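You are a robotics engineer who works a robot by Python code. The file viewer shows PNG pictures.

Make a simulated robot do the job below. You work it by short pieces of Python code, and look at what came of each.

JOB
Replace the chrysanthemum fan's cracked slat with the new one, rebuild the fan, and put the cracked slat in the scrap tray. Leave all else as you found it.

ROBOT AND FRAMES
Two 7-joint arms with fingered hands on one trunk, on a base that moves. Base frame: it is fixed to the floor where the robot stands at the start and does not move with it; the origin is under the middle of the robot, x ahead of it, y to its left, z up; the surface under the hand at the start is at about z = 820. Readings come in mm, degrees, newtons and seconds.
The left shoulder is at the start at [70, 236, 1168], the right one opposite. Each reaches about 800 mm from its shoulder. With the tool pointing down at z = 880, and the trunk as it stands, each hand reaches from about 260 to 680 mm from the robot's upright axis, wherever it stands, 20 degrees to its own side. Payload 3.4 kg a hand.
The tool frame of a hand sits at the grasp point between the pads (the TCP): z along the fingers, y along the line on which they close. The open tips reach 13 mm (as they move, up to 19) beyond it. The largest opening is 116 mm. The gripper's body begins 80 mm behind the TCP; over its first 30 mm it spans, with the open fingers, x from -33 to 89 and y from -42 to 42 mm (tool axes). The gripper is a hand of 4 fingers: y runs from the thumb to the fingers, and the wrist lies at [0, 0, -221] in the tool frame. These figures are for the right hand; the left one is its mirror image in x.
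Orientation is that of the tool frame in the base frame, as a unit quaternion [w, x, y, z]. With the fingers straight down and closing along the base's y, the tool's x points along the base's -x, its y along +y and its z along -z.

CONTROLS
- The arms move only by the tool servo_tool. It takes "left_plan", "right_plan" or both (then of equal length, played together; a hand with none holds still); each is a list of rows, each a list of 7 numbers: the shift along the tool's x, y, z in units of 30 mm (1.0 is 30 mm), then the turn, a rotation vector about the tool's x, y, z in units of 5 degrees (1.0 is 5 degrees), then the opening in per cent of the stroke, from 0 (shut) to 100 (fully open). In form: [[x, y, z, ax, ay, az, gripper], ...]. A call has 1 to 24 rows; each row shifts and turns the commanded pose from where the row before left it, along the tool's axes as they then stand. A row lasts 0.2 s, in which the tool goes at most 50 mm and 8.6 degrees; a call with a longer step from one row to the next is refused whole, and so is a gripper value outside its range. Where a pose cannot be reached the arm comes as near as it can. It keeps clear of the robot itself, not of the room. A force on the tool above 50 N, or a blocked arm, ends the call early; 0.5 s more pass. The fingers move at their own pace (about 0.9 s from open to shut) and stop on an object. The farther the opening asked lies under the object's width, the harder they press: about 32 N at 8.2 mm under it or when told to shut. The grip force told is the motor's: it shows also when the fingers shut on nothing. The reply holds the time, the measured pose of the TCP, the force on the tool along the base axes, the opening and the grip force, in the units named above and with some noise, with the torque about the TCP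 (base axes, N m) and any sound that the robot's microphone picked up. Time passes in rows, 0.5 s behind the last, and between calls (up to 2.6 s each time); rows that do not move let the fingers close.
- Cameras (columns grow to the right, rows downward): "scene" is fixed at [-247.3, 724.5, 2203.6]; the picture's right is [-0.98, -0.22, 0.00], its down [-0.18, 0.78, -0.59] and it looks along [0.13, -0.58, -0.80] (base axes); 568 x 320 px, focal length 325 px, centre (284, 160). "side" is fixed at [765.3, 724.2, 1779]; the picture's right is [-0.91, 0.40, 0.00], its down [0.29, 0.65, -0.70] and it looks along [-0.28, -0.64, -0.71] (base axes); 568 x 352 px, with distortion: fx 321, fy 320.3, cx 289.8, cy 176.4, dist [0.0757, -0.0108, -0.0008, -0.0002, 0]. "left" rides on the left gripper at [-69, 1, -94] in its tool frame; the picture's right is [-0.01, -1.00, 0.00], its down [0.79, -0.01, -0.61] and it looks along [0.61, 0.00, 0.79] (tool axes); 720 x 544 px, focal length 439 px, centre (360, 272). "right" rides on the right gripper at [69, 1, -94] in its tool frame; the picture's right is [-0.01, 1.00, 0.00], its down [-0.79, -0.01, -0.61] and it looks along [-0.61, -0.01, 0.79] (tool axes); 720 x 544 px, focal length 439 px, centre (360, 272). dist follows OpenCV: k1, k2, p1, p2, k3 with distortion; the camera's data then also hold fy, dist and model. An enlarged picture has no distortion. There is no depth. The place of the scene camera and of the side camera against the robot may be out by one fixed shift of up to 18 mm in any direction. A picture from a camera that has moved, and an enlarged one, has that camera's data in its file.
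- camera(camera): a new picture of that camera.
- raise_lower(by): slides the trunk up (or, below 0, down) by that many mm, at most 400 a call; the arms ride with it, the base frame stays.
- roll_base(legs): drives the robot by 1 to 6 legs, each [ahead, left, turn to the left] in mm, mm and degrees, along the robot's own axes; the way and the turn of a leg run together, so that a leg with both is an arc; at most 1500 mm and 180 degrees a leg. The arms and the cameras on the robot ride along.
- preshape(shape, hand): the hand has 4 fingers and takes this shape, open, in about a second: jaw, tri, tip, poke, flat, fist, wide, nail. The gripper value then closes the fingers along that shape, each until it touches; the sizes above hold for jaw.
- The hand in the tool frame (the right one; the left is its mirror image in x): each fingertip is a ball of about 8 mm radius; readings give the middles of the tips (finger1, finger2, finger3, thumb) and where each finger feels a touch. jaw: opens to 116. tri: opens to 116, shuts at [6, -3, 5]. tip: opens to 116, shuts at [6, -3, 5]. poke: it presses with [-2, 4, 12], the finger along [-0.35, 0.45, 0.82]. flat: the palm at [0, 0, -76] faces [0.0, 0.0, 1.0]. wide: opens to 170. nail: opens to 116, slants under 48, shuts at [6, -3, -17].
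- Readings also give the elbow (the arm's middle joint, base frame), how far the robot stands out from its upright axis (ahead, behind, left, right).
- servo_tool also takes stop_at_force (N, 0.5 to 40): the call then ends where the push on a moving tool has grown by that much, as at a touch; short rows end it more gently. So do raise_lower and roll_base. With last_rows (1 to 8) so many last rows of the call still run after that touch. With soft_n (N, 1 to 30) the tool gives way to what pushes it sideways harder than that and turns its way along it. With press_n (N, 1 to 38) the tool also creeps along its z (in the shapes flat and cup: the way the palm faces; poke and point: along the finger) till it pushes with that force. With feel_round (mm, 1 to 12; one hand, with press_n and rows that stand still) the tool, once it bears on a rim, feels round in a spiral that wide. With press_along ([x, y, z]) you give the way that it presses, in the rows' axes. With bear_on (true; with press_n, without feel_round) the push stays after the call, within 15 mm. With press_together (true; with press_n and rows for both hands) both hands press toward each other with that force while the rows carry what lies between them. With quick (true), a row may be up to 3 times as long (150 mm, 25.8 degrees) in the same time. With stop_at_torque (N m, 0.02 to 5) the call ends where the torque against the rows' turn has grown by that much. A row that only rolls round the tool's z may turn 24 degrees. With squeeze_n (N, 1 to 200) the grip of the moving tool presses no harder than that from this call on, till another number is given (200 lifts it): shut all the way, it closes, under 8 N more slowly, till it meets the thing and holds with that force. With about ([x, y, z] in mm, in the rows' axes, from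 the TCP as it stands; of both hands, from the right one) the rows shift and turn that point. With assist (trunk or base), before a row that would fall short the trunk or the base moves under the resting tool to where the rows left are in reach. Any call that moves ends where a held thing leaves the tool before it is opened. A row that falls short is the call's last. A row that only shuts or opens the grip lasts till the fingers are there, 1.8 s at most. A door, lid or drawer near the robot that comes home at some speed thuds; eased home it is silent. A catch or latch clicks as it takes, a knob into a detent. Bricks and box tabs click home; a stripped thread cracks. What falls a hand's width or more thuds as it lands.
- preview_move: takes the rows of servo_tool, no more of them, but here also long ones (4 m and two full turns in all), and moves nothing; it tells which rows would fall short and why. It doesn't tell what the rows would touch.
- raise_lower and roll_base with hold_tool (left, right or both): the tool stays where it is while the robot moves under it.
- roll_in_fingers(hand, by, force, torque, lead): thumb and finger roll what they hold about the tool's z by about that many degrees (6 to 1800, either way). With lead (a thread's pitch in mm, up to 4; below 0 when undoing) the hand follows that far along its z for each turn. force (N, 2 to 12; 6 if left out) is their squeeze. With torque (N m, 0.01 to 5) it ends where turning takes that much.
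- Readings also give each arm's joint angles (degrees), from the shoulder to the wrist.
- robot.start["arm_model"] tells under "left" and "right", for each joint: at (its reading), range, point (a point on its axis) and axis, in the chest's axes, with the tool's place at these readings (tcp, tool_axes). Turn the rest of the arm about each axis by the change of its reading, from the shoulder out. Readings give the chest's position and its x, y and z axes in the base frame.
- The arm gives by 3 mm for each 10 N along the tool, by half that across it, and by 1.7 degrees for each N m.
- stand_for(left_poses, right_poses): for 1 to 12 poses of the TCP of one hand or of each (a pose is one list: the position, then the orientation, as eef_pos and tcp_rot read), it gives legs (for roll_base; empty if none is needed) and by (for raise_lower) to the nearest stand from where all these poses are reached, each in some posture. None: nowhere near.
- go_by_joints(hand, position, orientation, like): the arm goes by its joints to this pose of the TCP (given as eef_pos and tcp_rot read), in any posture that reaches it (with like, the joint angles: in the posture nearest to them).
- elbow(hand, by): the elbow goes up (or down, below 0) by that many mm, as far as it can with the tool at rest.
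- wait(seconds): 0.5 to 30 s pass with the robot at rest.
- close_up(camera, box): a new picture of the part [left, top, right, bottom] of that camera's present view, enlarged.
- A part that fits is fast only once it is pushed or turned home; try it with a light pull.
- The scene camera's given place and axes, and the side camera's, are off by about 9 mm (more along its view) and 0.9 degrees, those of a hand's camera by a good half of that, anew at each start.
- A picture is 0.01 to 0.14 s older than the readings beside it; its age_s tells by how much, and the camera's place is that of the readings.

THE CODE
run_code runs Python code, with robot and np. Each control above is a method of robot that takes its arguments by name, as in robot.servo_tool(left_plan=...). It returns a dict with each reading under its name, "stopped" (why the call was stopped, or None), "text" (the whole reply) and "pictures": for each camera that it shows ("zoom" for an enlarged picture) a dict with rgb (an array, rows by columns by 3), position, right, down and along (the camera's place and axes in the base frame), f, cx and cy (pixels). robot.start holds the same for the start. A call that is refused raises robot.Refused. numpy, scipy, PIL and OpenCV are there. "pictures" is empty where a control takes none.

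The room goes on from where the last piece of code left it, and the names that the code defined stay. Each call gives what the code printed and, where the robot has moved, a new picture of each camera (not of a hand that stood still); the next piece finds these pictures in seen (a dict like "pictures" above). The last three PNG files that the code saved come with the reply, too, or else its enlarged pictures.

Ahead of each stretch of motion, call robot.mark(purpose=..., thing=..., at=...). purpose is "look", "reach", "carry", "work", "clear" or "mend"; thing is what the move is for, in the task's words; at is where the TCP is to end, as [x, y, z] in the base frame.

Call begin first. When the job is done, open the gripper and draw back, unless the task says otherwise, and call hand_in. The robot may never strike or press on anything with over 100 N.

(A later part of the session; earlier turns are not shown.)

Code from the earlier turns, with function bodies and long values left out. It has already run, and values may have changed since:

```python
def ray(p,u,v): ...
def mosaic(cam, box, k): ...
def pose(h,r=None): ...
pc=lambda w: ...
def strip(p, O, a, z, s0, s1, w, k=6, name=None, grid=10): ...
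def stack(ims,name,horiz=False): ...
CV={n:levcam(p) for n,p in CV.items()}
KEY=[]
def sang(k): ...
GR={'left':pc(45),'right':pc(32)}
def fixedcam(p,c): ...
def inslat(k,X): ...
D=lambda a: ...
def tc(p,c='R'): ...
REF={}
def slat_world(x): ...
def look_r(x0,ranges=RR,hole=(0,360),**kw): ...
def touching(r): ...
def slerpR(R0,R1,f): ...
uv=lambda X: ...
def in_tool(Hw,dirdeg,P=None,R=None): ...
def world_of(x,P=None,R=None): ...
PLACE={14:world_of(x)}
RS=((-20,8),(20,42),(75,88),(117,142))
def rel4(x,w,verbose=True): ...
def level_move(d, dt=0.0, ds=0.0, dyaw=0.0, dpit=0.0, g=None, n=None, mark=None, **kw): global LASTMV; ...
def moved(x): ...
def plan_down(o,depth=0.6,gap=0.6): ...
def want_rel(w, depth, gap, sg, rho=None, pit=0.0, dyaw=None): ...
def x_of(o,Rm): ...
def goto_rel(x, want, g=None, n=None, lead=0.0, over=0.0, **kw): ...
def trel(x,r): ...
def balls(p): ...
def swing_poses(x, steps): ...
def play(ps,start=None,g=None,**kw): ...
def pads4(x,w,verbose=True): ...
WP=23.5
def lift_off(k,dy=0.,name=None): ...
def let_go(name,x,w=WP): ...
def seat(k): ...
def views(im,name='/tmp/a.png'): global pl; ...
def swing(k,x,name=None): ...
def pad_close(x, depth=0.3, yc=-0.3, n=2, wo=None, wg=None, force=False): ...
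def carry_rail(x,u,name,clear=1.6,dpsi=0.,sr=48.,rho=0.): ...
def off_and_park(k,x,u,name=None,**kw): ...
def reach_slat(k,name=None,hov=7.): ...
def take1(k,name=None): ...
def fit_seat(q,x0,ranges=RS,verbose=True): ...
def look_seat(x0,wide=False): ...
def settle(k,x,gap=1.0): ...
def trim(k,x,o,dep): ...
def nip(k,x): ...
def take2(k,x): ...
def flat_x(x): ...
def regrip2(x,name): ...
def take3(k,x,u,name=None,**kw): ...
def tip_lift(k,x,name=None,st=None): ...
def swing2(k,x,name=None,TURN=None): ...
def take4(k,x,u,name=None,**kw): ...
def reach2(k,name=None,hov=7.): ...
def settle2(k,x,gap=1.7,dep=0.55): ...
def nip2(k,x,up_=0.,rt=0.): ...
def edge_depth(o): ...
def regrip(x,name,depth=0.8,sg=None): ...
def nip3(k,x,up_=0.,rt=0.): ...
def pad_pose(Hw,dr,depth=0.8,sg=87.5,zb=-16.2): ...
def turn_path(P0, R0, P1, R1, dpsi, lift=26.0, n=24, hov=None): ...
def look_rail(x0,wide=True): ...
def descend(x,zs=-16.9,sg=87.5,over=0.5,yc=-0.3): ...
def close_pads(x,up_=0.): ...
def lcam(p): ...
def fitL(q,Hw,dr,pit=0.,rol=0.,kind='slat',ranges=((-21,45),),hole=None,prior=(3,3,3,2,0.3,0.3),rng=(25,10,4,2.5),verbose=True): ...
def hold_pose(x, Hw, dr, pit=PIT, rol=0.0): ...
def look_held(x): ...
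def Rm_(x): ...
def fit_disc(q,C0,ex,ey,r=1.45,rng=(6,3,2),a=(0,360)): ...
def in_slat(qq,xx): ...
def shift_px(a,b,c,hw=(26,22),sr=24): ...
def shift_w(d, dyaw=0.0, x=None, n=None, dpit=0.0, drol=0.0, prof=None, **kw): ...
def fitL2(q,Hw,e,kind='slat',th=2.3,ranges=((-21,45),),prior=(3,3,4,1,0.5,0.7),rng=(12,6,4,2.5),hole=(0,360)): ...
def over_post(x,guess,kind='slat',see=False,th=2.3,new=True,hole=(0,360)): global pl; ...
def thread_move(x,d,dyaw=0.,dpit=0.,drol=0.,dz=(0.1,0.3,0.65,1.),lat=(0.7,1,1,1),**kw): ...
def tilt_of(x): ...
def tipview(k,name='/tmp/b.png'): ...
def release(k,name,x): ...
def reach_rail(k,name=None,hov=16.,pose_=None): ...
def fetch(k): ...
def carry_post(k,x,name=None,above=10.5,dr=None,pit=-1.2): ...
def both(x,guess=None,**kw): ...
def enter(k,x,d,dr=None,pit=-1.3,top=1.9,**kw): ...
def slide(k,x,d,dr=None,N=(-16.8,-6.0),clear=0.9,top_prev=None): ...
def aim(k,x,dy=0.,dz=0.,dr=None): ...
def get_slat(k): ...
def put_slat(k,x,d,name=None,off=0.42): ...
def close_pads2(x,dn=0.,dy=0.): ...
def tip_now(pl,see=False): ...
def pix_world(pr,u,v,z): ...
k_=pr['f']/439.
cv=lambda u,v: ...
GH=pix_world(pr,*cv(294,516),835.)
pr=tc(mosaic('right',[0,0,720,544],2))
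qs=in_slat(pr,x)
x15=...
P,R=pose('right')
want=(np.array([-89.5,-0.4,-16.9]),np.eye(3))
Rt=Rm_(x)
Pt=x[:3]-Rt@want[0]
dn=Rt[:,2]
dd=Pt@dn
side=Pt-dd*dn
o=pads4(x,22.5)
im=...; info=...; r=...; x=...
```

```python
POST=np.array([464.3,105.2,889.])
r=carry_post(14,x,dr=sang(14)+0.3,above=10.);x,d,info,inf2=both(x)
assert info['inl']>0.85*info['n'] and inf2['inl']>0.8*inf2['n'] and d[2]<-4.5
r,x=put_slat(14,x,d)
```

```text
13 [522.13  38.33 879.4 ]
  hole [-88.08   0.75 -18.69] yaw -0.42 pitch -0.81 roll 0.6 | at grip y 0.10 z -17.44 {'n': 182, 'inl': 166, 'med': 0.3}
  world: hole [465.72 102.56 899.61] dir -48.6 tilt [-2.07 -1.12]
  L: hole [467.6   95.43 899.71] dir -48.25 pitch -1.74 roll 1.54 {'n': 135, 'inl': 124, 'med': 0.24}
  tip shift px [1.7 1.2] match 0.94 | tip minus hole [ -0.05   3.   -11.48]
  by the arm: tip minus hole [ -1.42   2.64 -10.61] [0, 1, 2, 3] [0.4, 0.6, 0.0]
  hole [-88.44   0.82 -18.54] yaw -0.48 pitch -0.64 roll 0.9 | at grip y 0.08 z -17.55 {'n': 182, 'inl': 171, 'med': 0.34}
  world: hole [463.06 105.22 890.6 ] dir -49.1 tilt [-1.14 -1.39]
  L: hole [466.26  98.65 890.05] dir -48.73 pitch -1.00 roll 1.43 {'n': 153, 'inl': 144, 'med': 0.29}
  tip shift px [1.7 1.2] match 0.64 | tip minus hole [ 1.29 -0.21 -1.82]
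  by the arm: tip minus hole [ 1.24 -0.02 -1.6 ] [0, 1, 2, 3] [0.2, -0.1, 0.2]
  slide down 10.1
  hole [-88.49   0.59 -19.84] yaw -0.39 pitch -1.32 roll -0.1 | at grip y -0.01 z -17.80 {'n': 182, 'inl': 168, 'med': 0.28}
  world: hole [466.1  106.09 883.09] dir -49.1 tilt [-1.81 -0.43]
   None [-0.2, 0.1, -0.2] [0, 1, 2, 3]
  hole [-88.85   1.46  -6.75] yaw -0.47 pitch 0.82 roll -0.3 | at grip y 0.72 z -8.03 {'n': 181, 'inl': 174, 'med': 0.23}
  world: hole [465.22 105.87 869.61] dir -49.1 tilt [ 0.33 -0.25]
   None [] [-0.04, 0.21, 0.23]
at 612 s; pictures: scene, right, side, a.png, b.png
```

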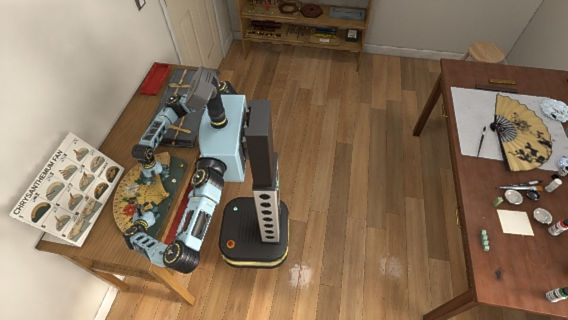

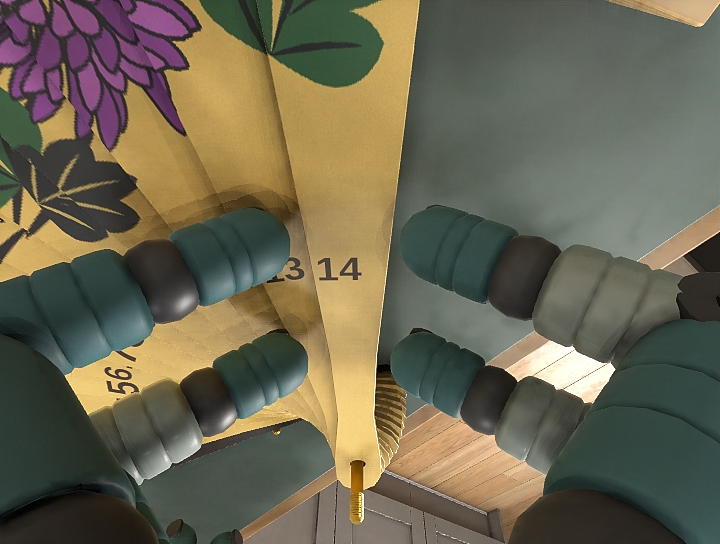

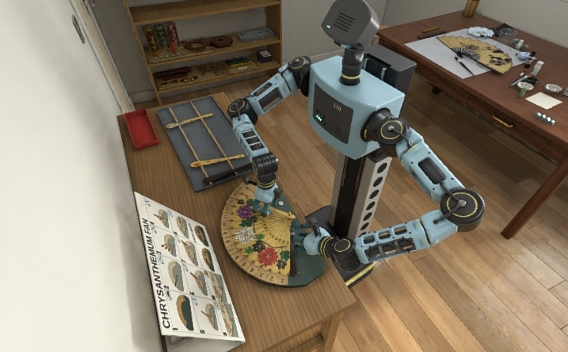

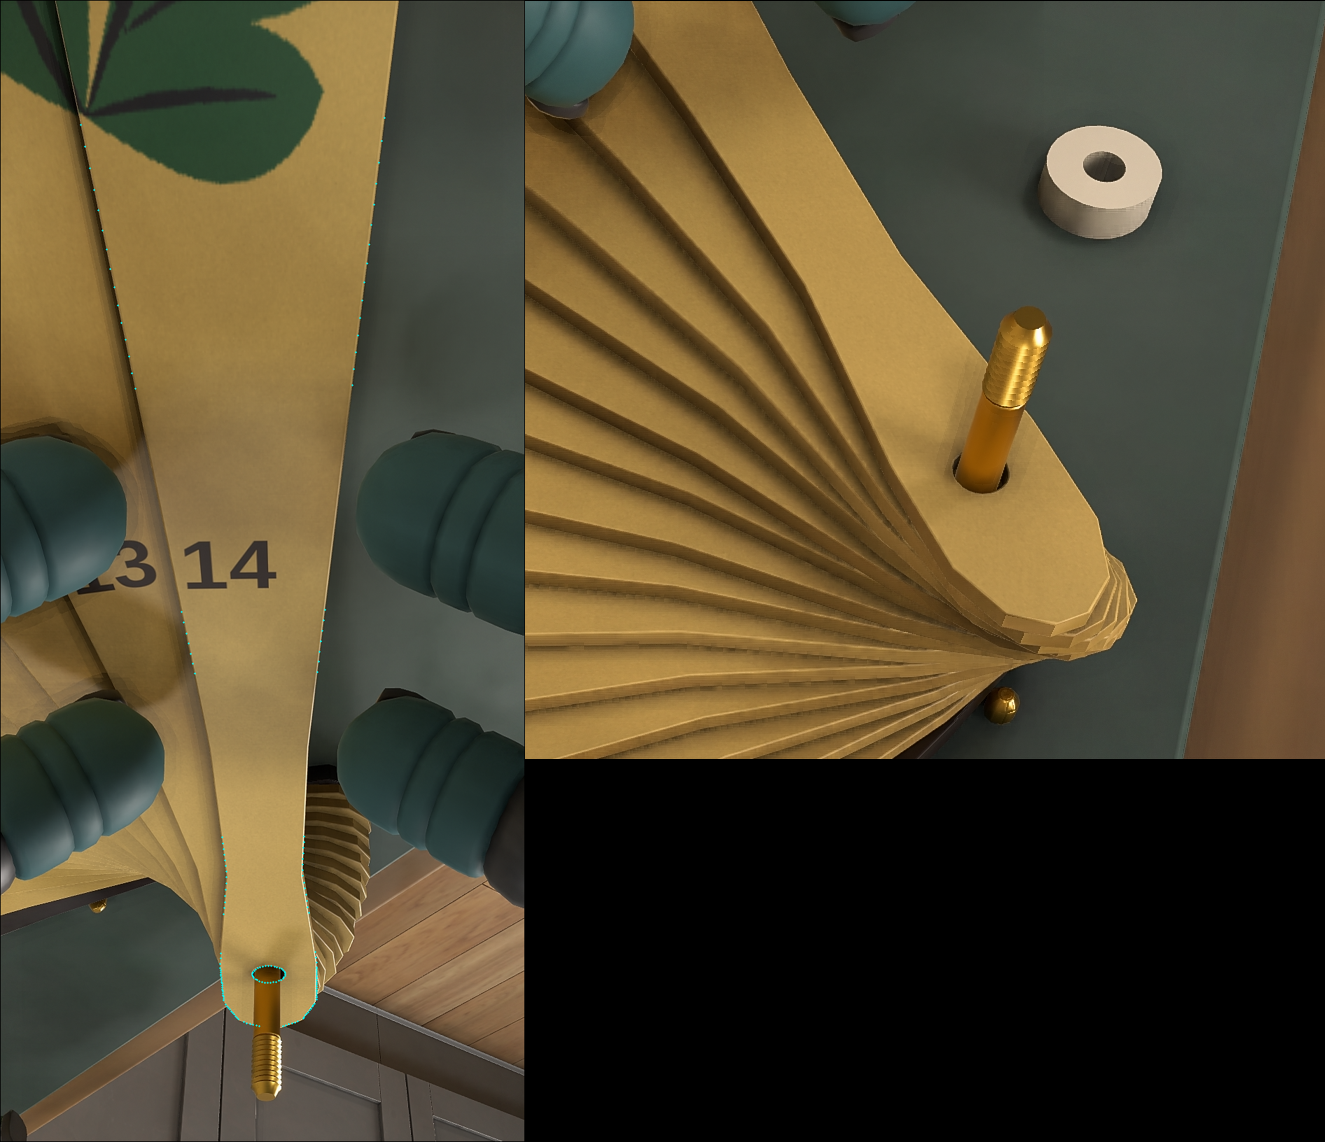

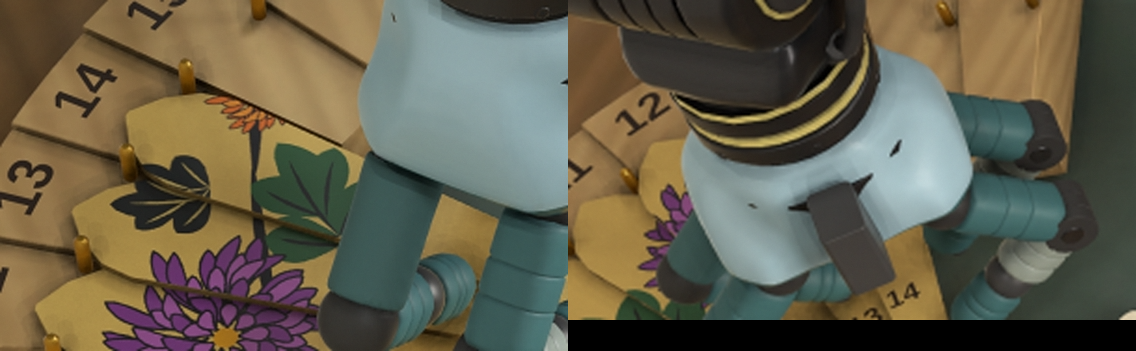

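```python
RS0=RS;RS=((-20,8),(20,48),(83,96),(125,149));WP0=WP;WP=26.5
GR['right']=pc(WP);r=reach_rail(15,pose_=pad_pose(*PLACE[15],sg=95.))
p,x,info,im=look_rail(in_tool(*PLACE[15]));views(im)
assert info['inl']>0.85*info['n']
pr=tc(mosaic('right',[0,0,720,544],2));strip(in_slat(pr,x),np.zeros(3),0.,2.3,-40,160,60,k=6).save('/tmp/b.png')
```

```text
12
  hole [-97.41  -1.15  -1.04] yaw -0.08 pitch 0.37 roll -0.5 | at grip y -1.29 z -1.68 {'n': 190, 'inl': 186, 'med': 0.28}
  world: hole [ 515.78 -300.56  833.31] dir -8.2 tilt [0.04 0.69]
at 615 s; pictures: scene, right, side, a.png, b.png
```

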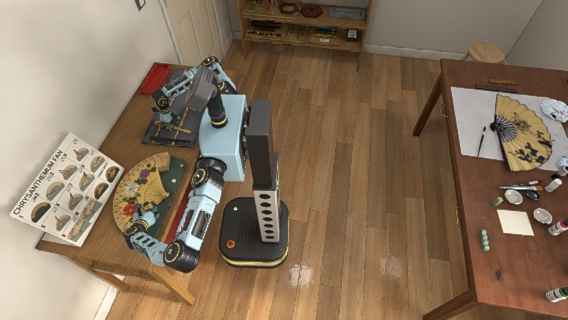

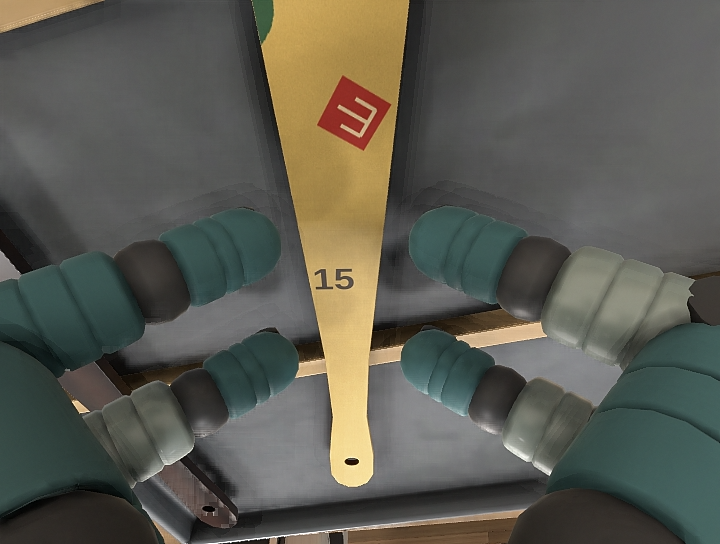

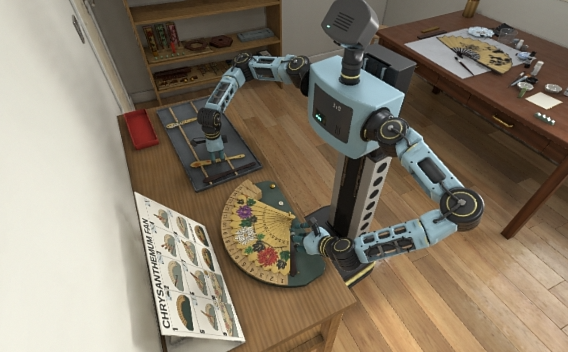

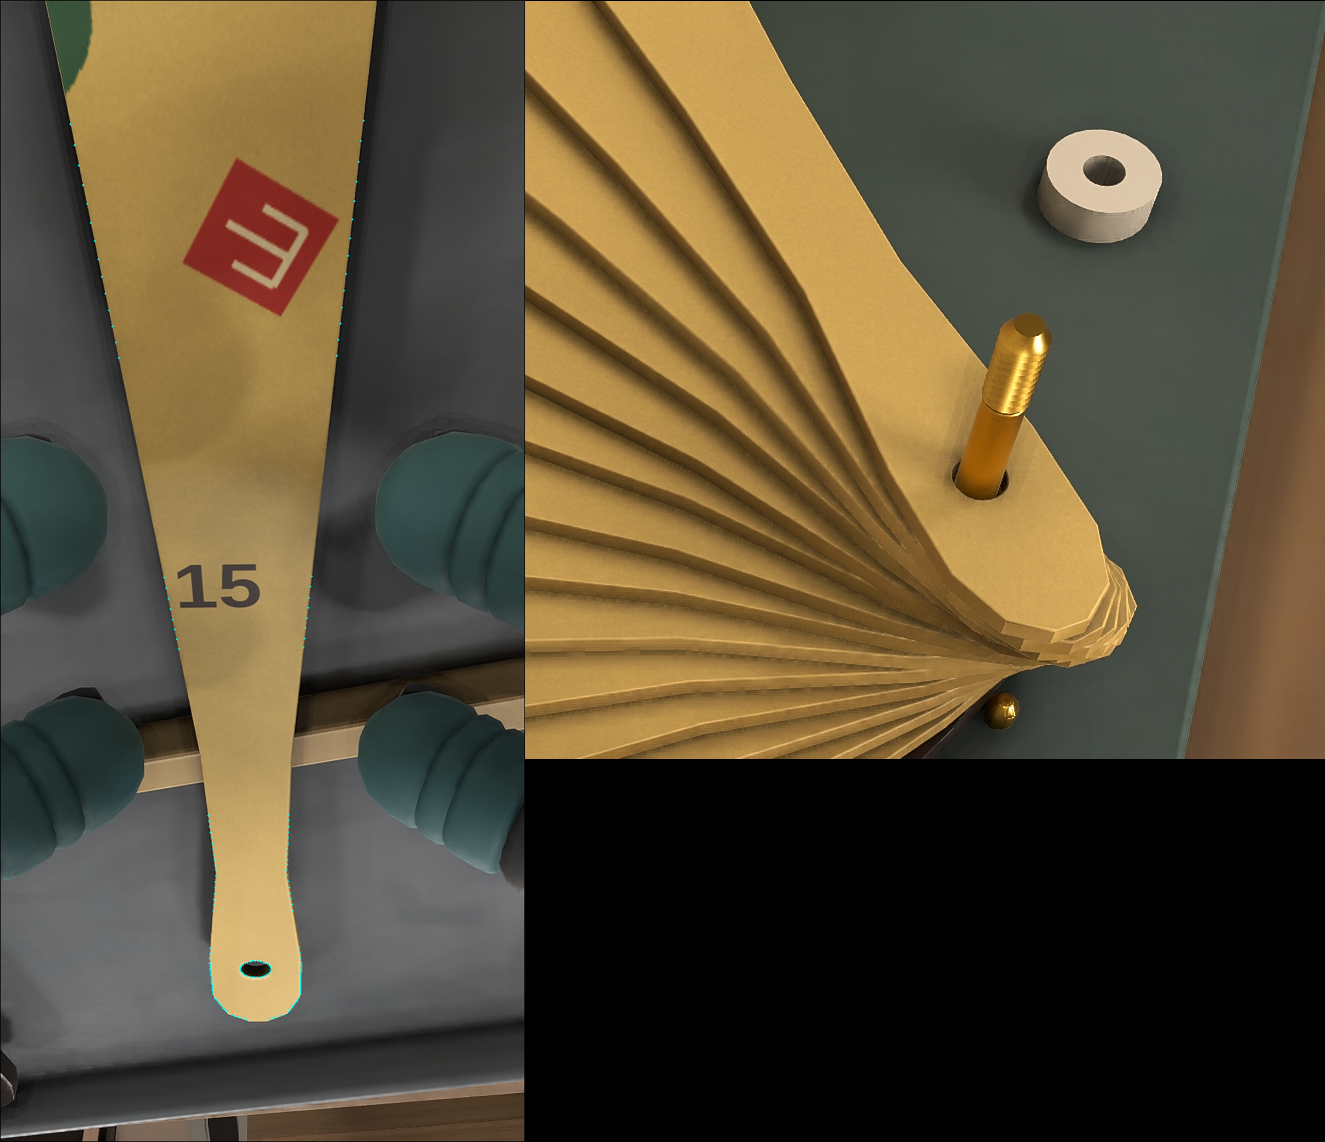

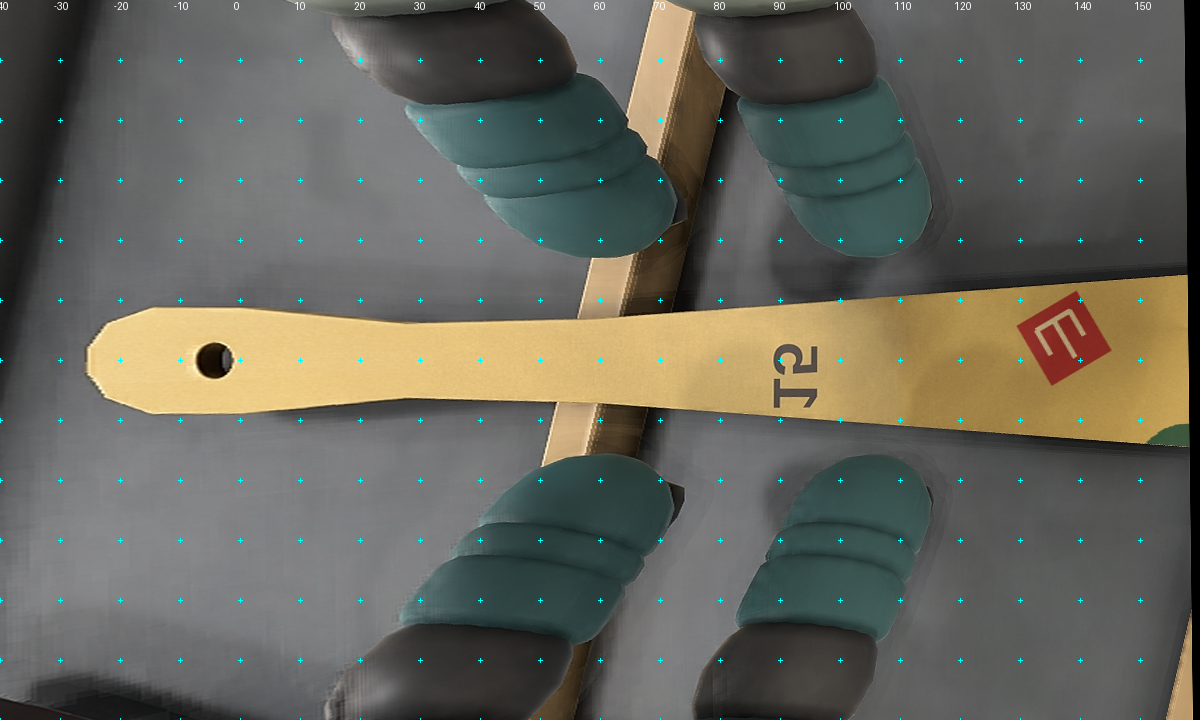

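```python
r,x,o,info,im=descend(x,zs=-16.9,sg=95.3,over=0.4);views(im)
assert info['inl']>0.85*info['n'] and o[:,[1,3]].min()>0.1 and o[:,[1,3]].max()<2.6 and o[1,[0,2]].min()>-0.3
r,x,g,info,im=close_pads(x,0.3 if touching(r) else 0.);views(im)
assert len(touching(r))==4 and g[2]<-17.2
r=carry_post(15,x,dr=sang(15)+0.3,above=9.5,pit=-0.7);x,d,info,inf2=both(x)
```

```text
move: down 15.61 side [-2.1  -0.97  0.02] turn [-0.55  0.37 -0.08]
  hole [-95.24  -0.07 -17.2 ] yaw -0.06 pitch -0.31 roll 0.3 | at grip y -0.17 z -16.69 {'n': 190, 'inl': 188, 'med': 0.31}
  world: hole [ 517.08 -300.    835.02] dir -8.1 tilt [-0.02  0.52]
  inner: left gap 5.98 depth 0.69 | right gap 5.19 depth 0.49   outer: left gap 3.09 depth 0.49 | right gap 2.38 depth 0.29
   None [1] [0.1, -0.9, 1.0] [611.4, -313.8, 818.3]
  hole [-94.65   0.05 -20.2 ] yaw -0.03 pitch -1.12 roll -0.4 | at grip y 0.00 z -18.36 {'n': 190, 'inl': 185, 'med': 0.32}
  touches in slat frame [[113.7, 10.4, 0.5], [76.5, 7.5, 0.5], [77.0, -8.1, 0.5], [113.8, -11.7, 0.7]]
  w 18.4 g 6.0 F [-0.13, 0.14, 0.18] [0, 1, 2, 3] [[19.9, 16.5, -18.2], [-19.1, 15.4, -18.9], [-19.3, -14.6, -19.2], [18.5, -16.9, -18.1]]
13 [515.15  25.2  878.98]
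  hole [-94.1   -0.71 -22.14] yaw 0.51 pitch -2.34 roll 1.7 | at grip y 0.12 z -18.31 {'n': 190, 'inl': 177, 'med': 0.43}
  world: hole [463.56 104.72 898.62] dir -57.9 tilt [-1.96 -2.43]
  L: hole [464.7   96.64 898.45] dir -57.48 pitch -1.88 roll 2.30 {'n': 138, 'inl': 131, 'med': 0.22}
  tip shift px [-1.   1.1] match 0.89 | tip minus hole [  3.1    1.87 -10.21]
  by the arm: tip minus hole [ 0.74  0.48 -9.62] [0, 1, 2, 3] [0.0, 0.7, -0.8]
at 622 s; pictures: scene, right, side, a.png
```

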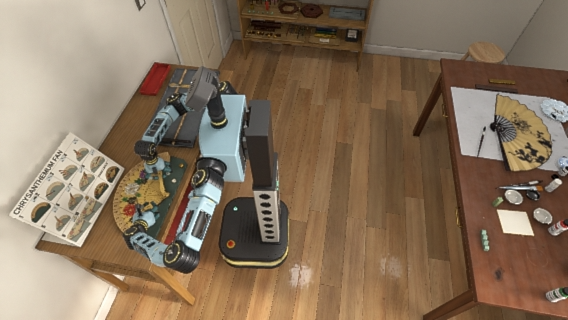

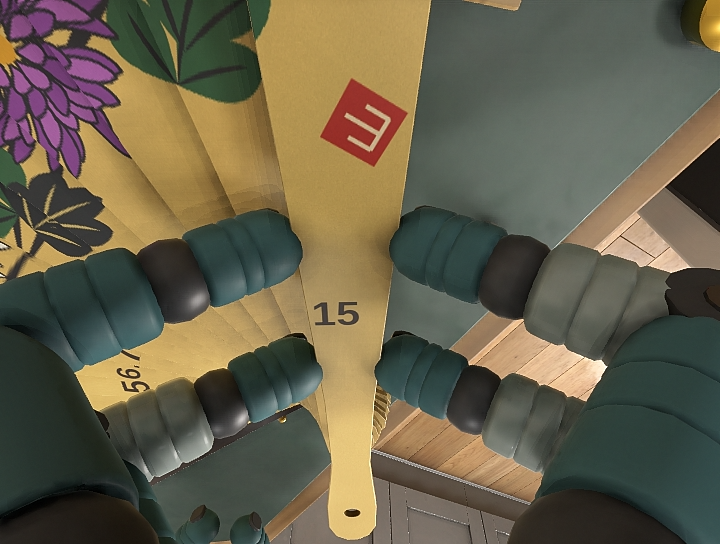

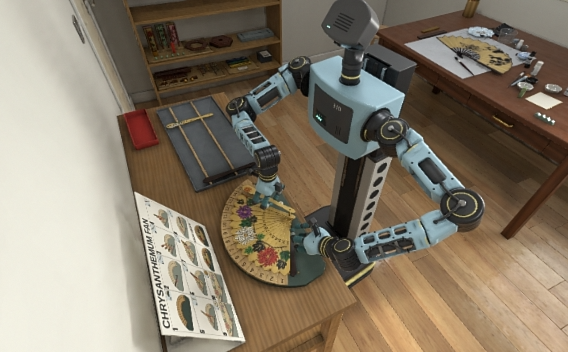

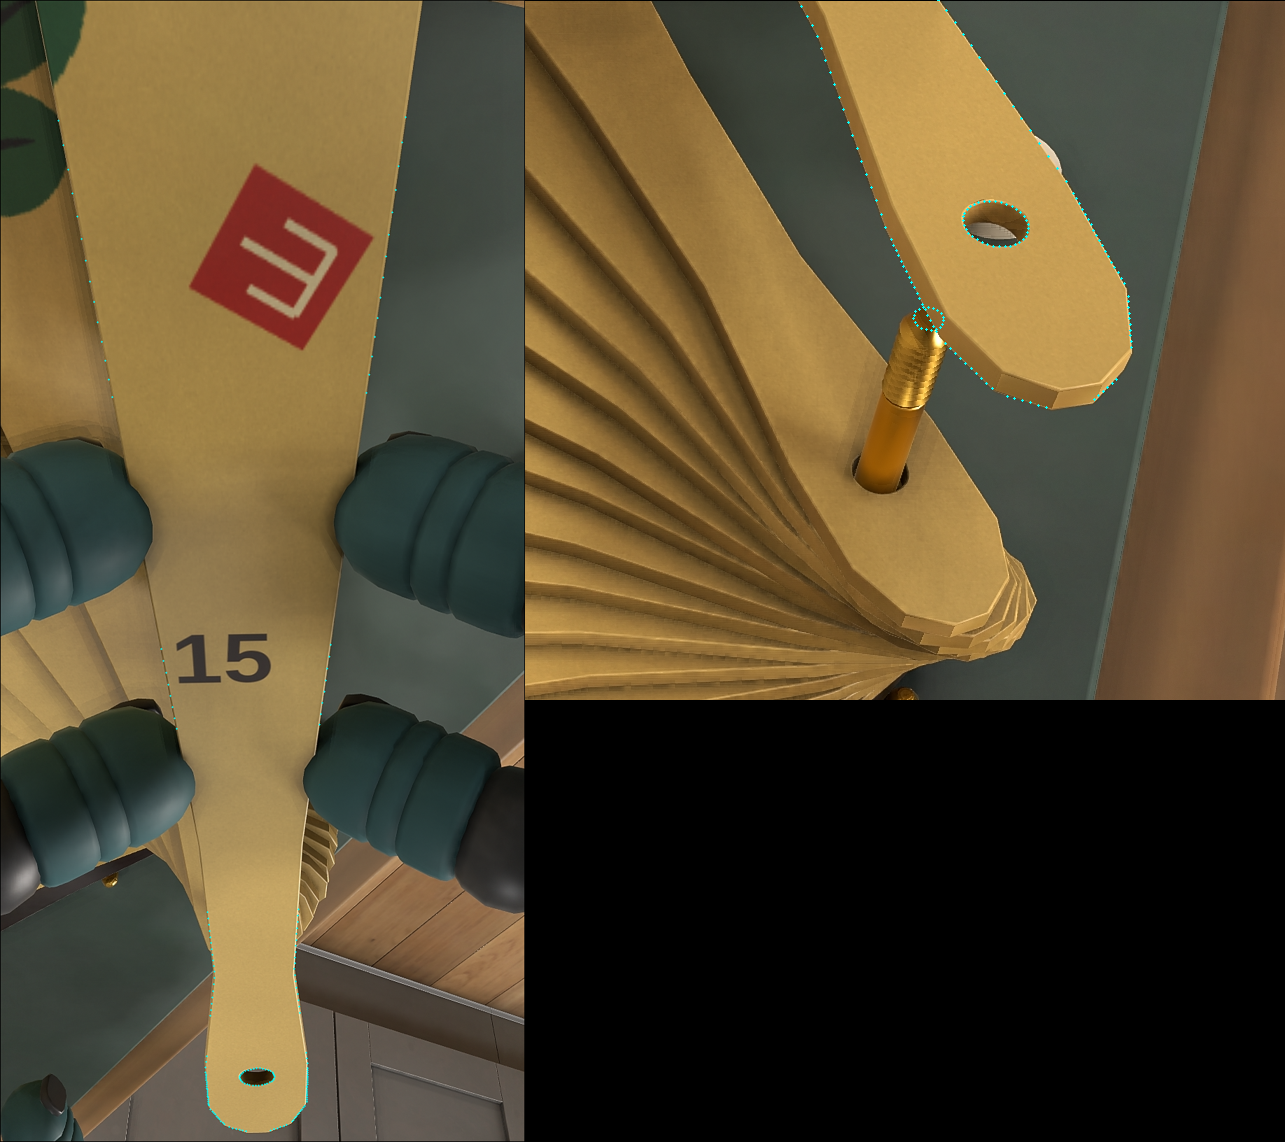

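```python
k=15;dr=sang(k)+0.42
r,x,d,info=enter(k,x,d,dr,pit=-0.5)
assert info['inl']>0.85*info['n'] and np.hypot(d[0],d[1]+0.2)<1.4 and -4.0<d[2]<0.5,'not over the tip'
r,x,inf2=slide(k,x,d,dr,clear=0.3)
print(tilt_of(x),dr)
```

```text
hole [-93.95  -0.75 -22.22] yaw 0.52 pitch -2.32 roll 1.2 | at grip y 0.10 z -18.41 {'n': 190, 'inl': 168, 'med': 0.38}
  world: hole [467.37 106.37 892.01] dir -57.9 tilt [-0.56 -1.82]
  L: hole [468.8   98.06 890.36] dir -57.02 pitch 0.05 roll 1.79 {'n': 151, 'inl': 143, 'med': 0.34}
  tip shift px [-1.   1.1] match 0.62 | tip minus hole [-1.    0.45 -2.12]
  by the arm: tip minus hole [-3.07 -1.17 -3.01] [0, 1, 2, 3] [0.0, -0.3, 0.0]
  slide down 8.2
  hole [-93.95  -0.44 -21.18] yaw 0.28 pitch -1.83 roll 0.7 | at grip y 0.02 z -18.18 {'n': 190, 'inl': 173, 'med': 0.33}
  world: hole [466.84 106.28 881.62] dir -57.1 tilt [-0.21 -1.31]
   None [-0.5, -0.4, -0.2] [0, 1, 2, 3]
(np.float64(-57.14307950424676), np.float64(-0.2128045338114981), np.float64(1.3053626867446348)) -57.51
at 625 s; pictures: scene, right, side, a.png, b.png
```

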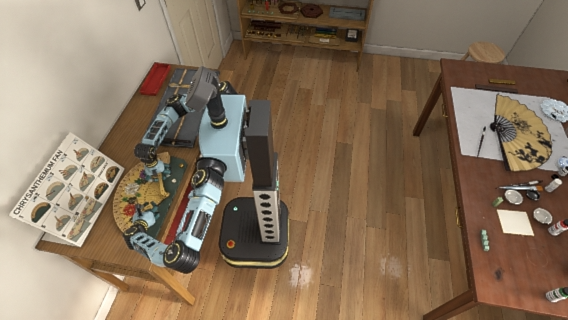

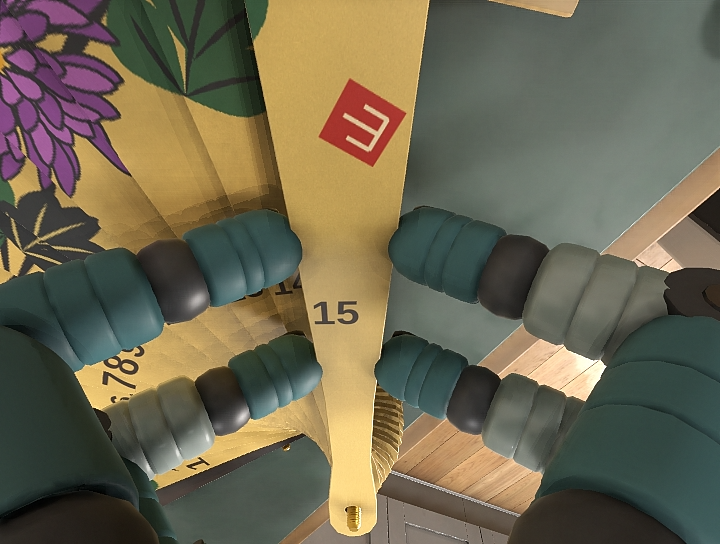

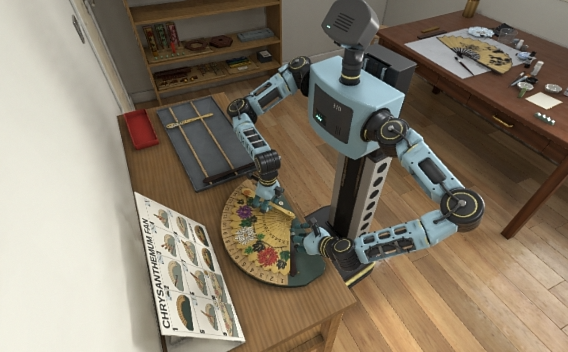

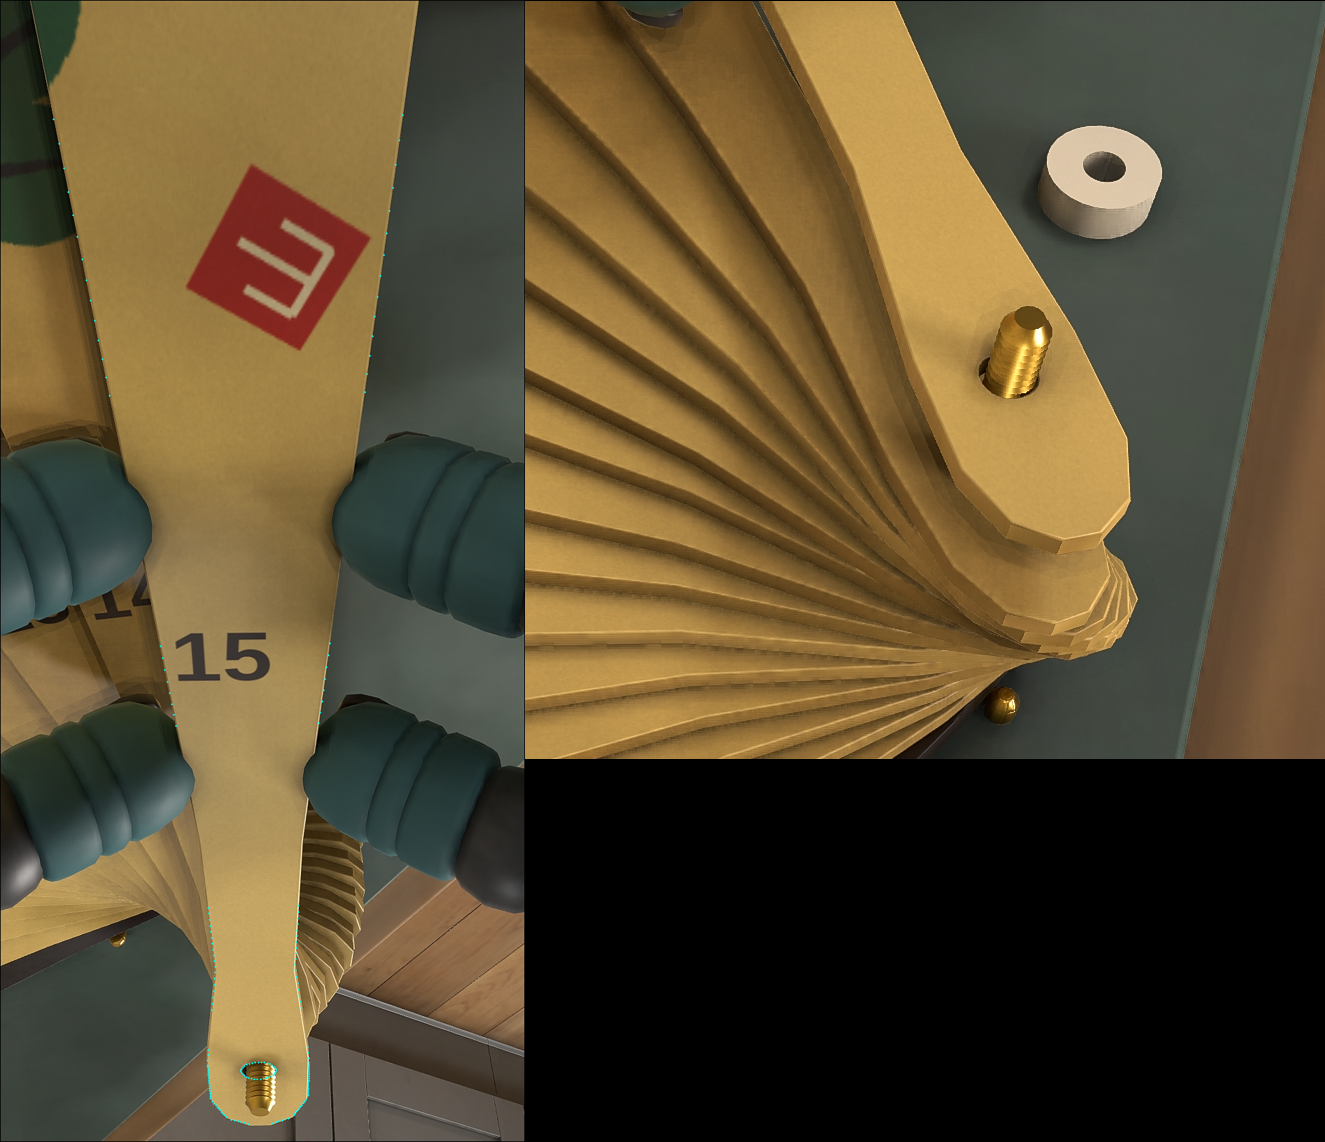

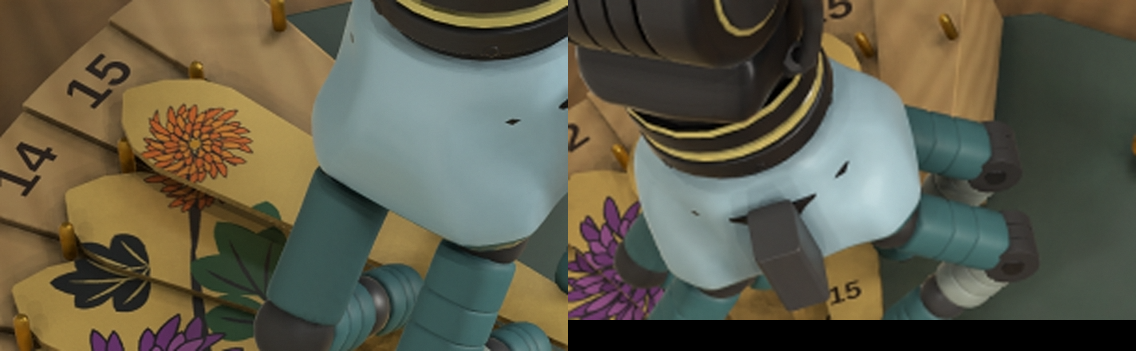

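```python
lf=D(dr+90)
r=thread_move(x,-0.3*lf+[0,0,1.7],-0.42,-1.1,0.,dz=(0.6,1.),lat=(0.6,1.))
p,x,inf2,im=look_held(x);print('  ',r['stopped'],r['right_wrist_force'],touching(r));views(im);tipview(15)
if abs(tilt_of(x)[0]-(dr-0.05))<0.3:
    r,x,im=release(15,'slat 15',x);views(im);tipview(15)
```

```text
hole [-94.1   -0.65 -20.78] yaw 0.40 pitch -1.63 roll 0.6 | at grip y 0.00 z -18.10 {'n': 190, 'inl': 166, 'med': 0.36}
  world: hole [466.68 106.35 884.83] dir -57.8 tilt [-0.93 -1.  ]
   None [0.1, 0.0, 0.1] [0, 1, 2, 3]
  hole [-94.2    0.12  -8.19] yaw -0.05 pitch -0.31 roll -0.2 | at grip y 0.04 z -7.68 {'n': 188, 'inl': 170, 'med': 0.24}
  world: hole [466.04 105.93 872.43] dir -57.3 tilt [ 0.39 -0.17]
   None [] [-0.01, 0.09, -0.34]
at 627 s; pictures: scene, right, side, a.png, b.png
```

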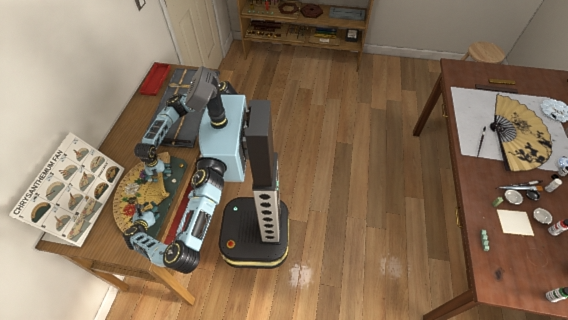

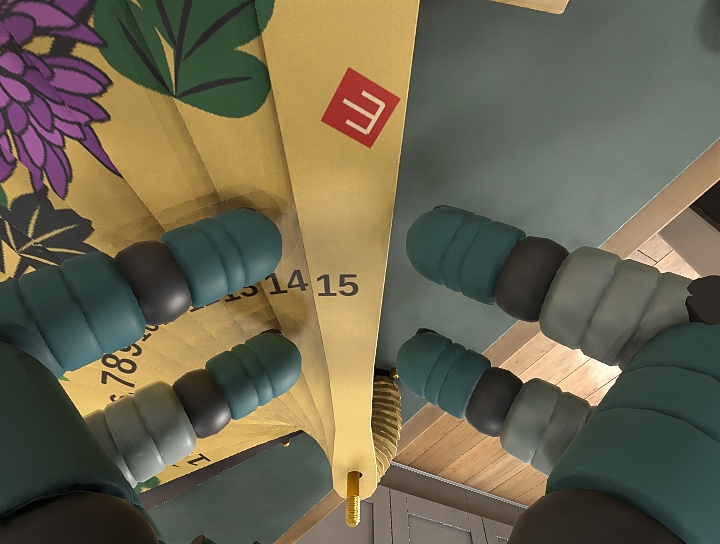

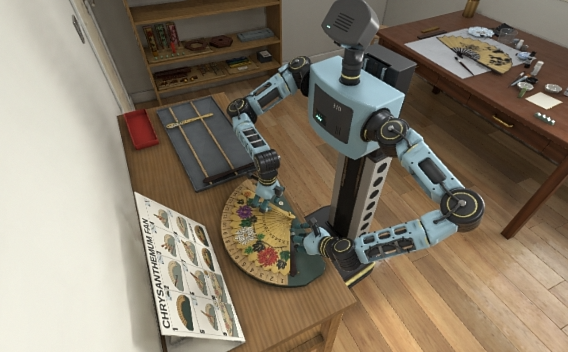

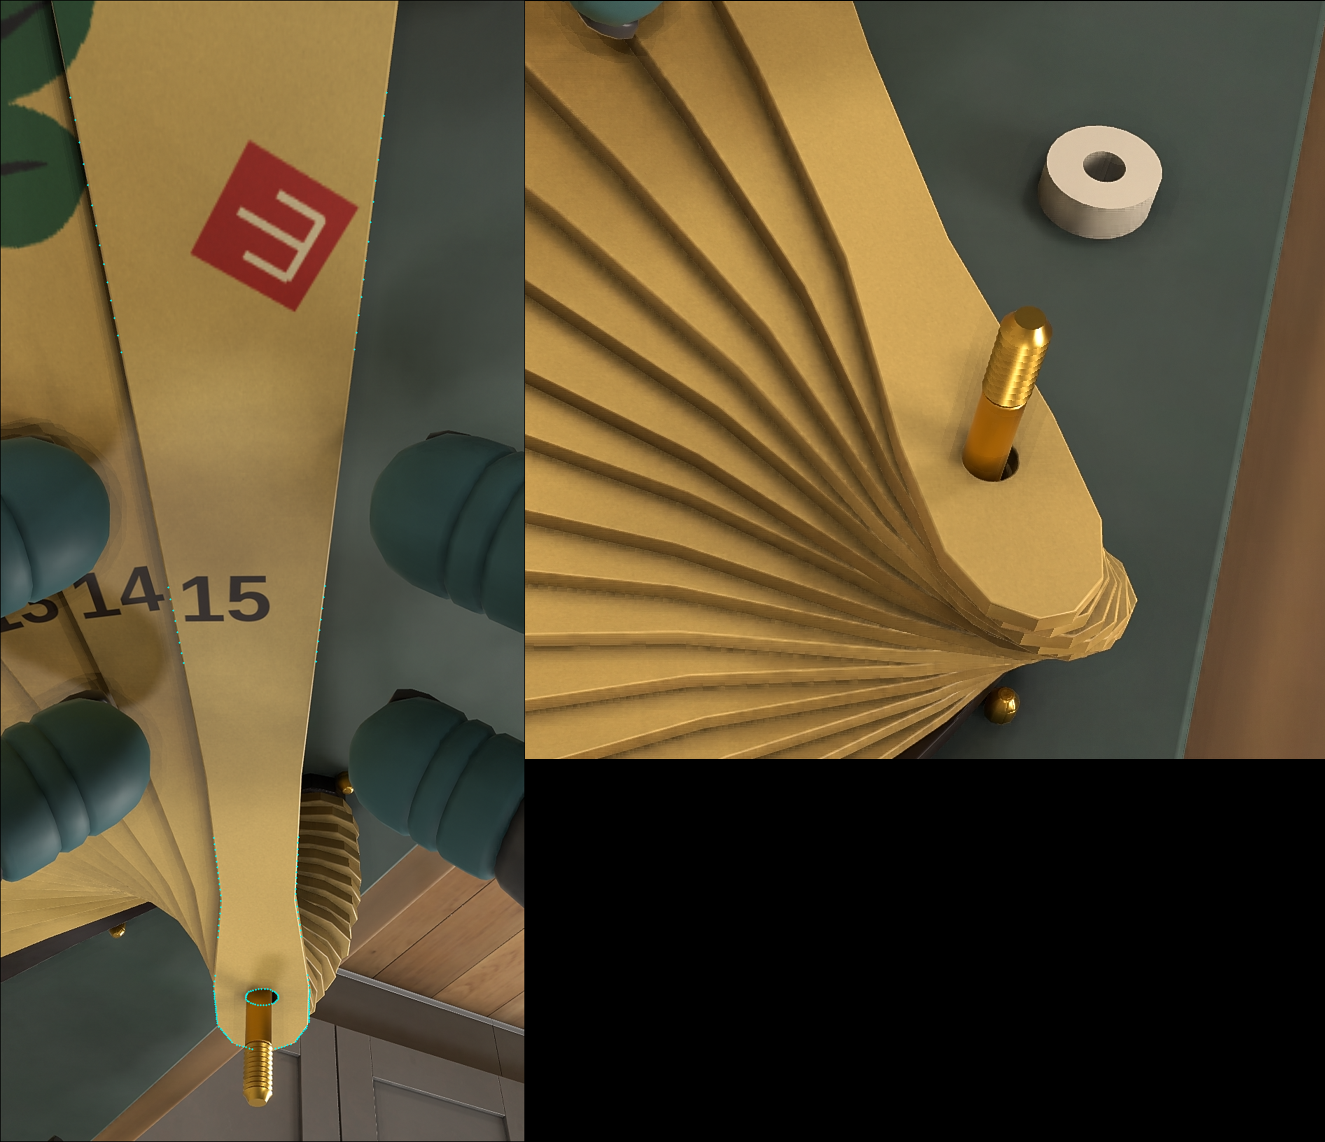

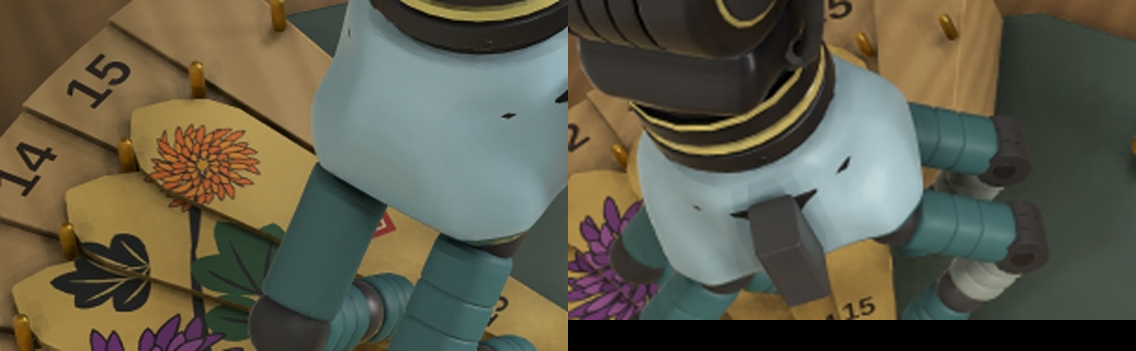

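```python
RS=RS0;WP=WP0
print({k:(v if not isinstance(v,dict) else list(v.keys())) for k,v in REF[16].items()})
print([(K['k'],K['jig'],inslat(K['k'],K['X']).round(1).tolist()) for K in KEY if K['k']>=15])
S2=fixedcam(mosaic('side',[175,145,265,195],6),'S');C2=fixedcam(mosaic('scene',[135,115,205,155],6),'C')
a=strip(S2,np.array([492.5,-236,838]),5.2,838,-40,230,50,k=5);b=strip(C2,np.array([492.5,-236,838]),5.2,838,-40,230,50,k=5);stack([a,b],'/tmp/a.png')
s0=robot.start['pictures'];print(s0.keys(), [k for k in CV])
```

```text
{'hover': ['position', 'right', 'down', 'along', 'f', 'cx', 'cy', 'age_s', 'rgb'], 'hoverpose': (array([504. ,  15.3, 876.7]), array([[ 0.41, -0.91, -0.01],
       [-0.91, -0.41, -0.  ],
       [-0.  ,  0.01, -1.  ]])), 'left': ['position', 'right', 'down', 'along', 'f', 'cx', 'cy', 'age_s', 'rgb'], 'side': ['position', 'right', 'down', 'along', 'f', 'cx', 'cy', 'age_s', 'rgb'], 'touch': ['position', 'right', 'down', 'along', 'f', 'cx', 'cy', 'age_s', 'rgb'], 'touchpose': (array([505.6,  17.1, 866.5]), array([[ 0.39, -0.92, -0.01],
       [-0.92, -0.39, -0.  ],
       [-0.  ,  0.01, -1.  ]])), 'grip': ['position', 'right', 'down', 'along', 'f', 'cx', 'cy', 'age_s', 'rgb'], 'grippose': (array([506.9,  17. , 869.4]), array([[ 0.39, -0.92, -0.01],
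       [-0.92, -0.39, -0.  ],
       [-0.  ,  0.01, -1.  ]])), 'held': ['position', 'right', 'down', 'along', 'f', 'cx', 'cy', 'age_s', 'rgb'], 'heldpose': (array([507.5,  18.1, 895.9]), array([[ 0.39, -0.92, -0.01],
       [-0.92, -0.39, -0.  ],
       [-0.  ,  0.01, -1.  ]])), 'heldleft': ['position', 'right', 'down', 'along', 'f', 'cx', 'cy', 'age_s', 'rgb']}
[(15, False, [87.6, 0.8, 0.0]), (15, False, [128.5, 0.4, 0.0]), (15, False, [138.5, 0.2, 0.0]), (15, False, [148.4, 0.2, 0.0]), (15, False, [168.3, 0.0, 0.0]), (15, False, [178.4, -0.1, 0.0]), (15, False, [188.4, -0.9, 0.0]), (15, True, [222.3, -2.6, -2.4])]
dict_keys(['scene', 'right', 'left', 'side']) ['R0', 'L0', 'R1', 'L1', 'R2', 'L2', 'S0', 'C0']
at 627 s; pictures: a.png
```

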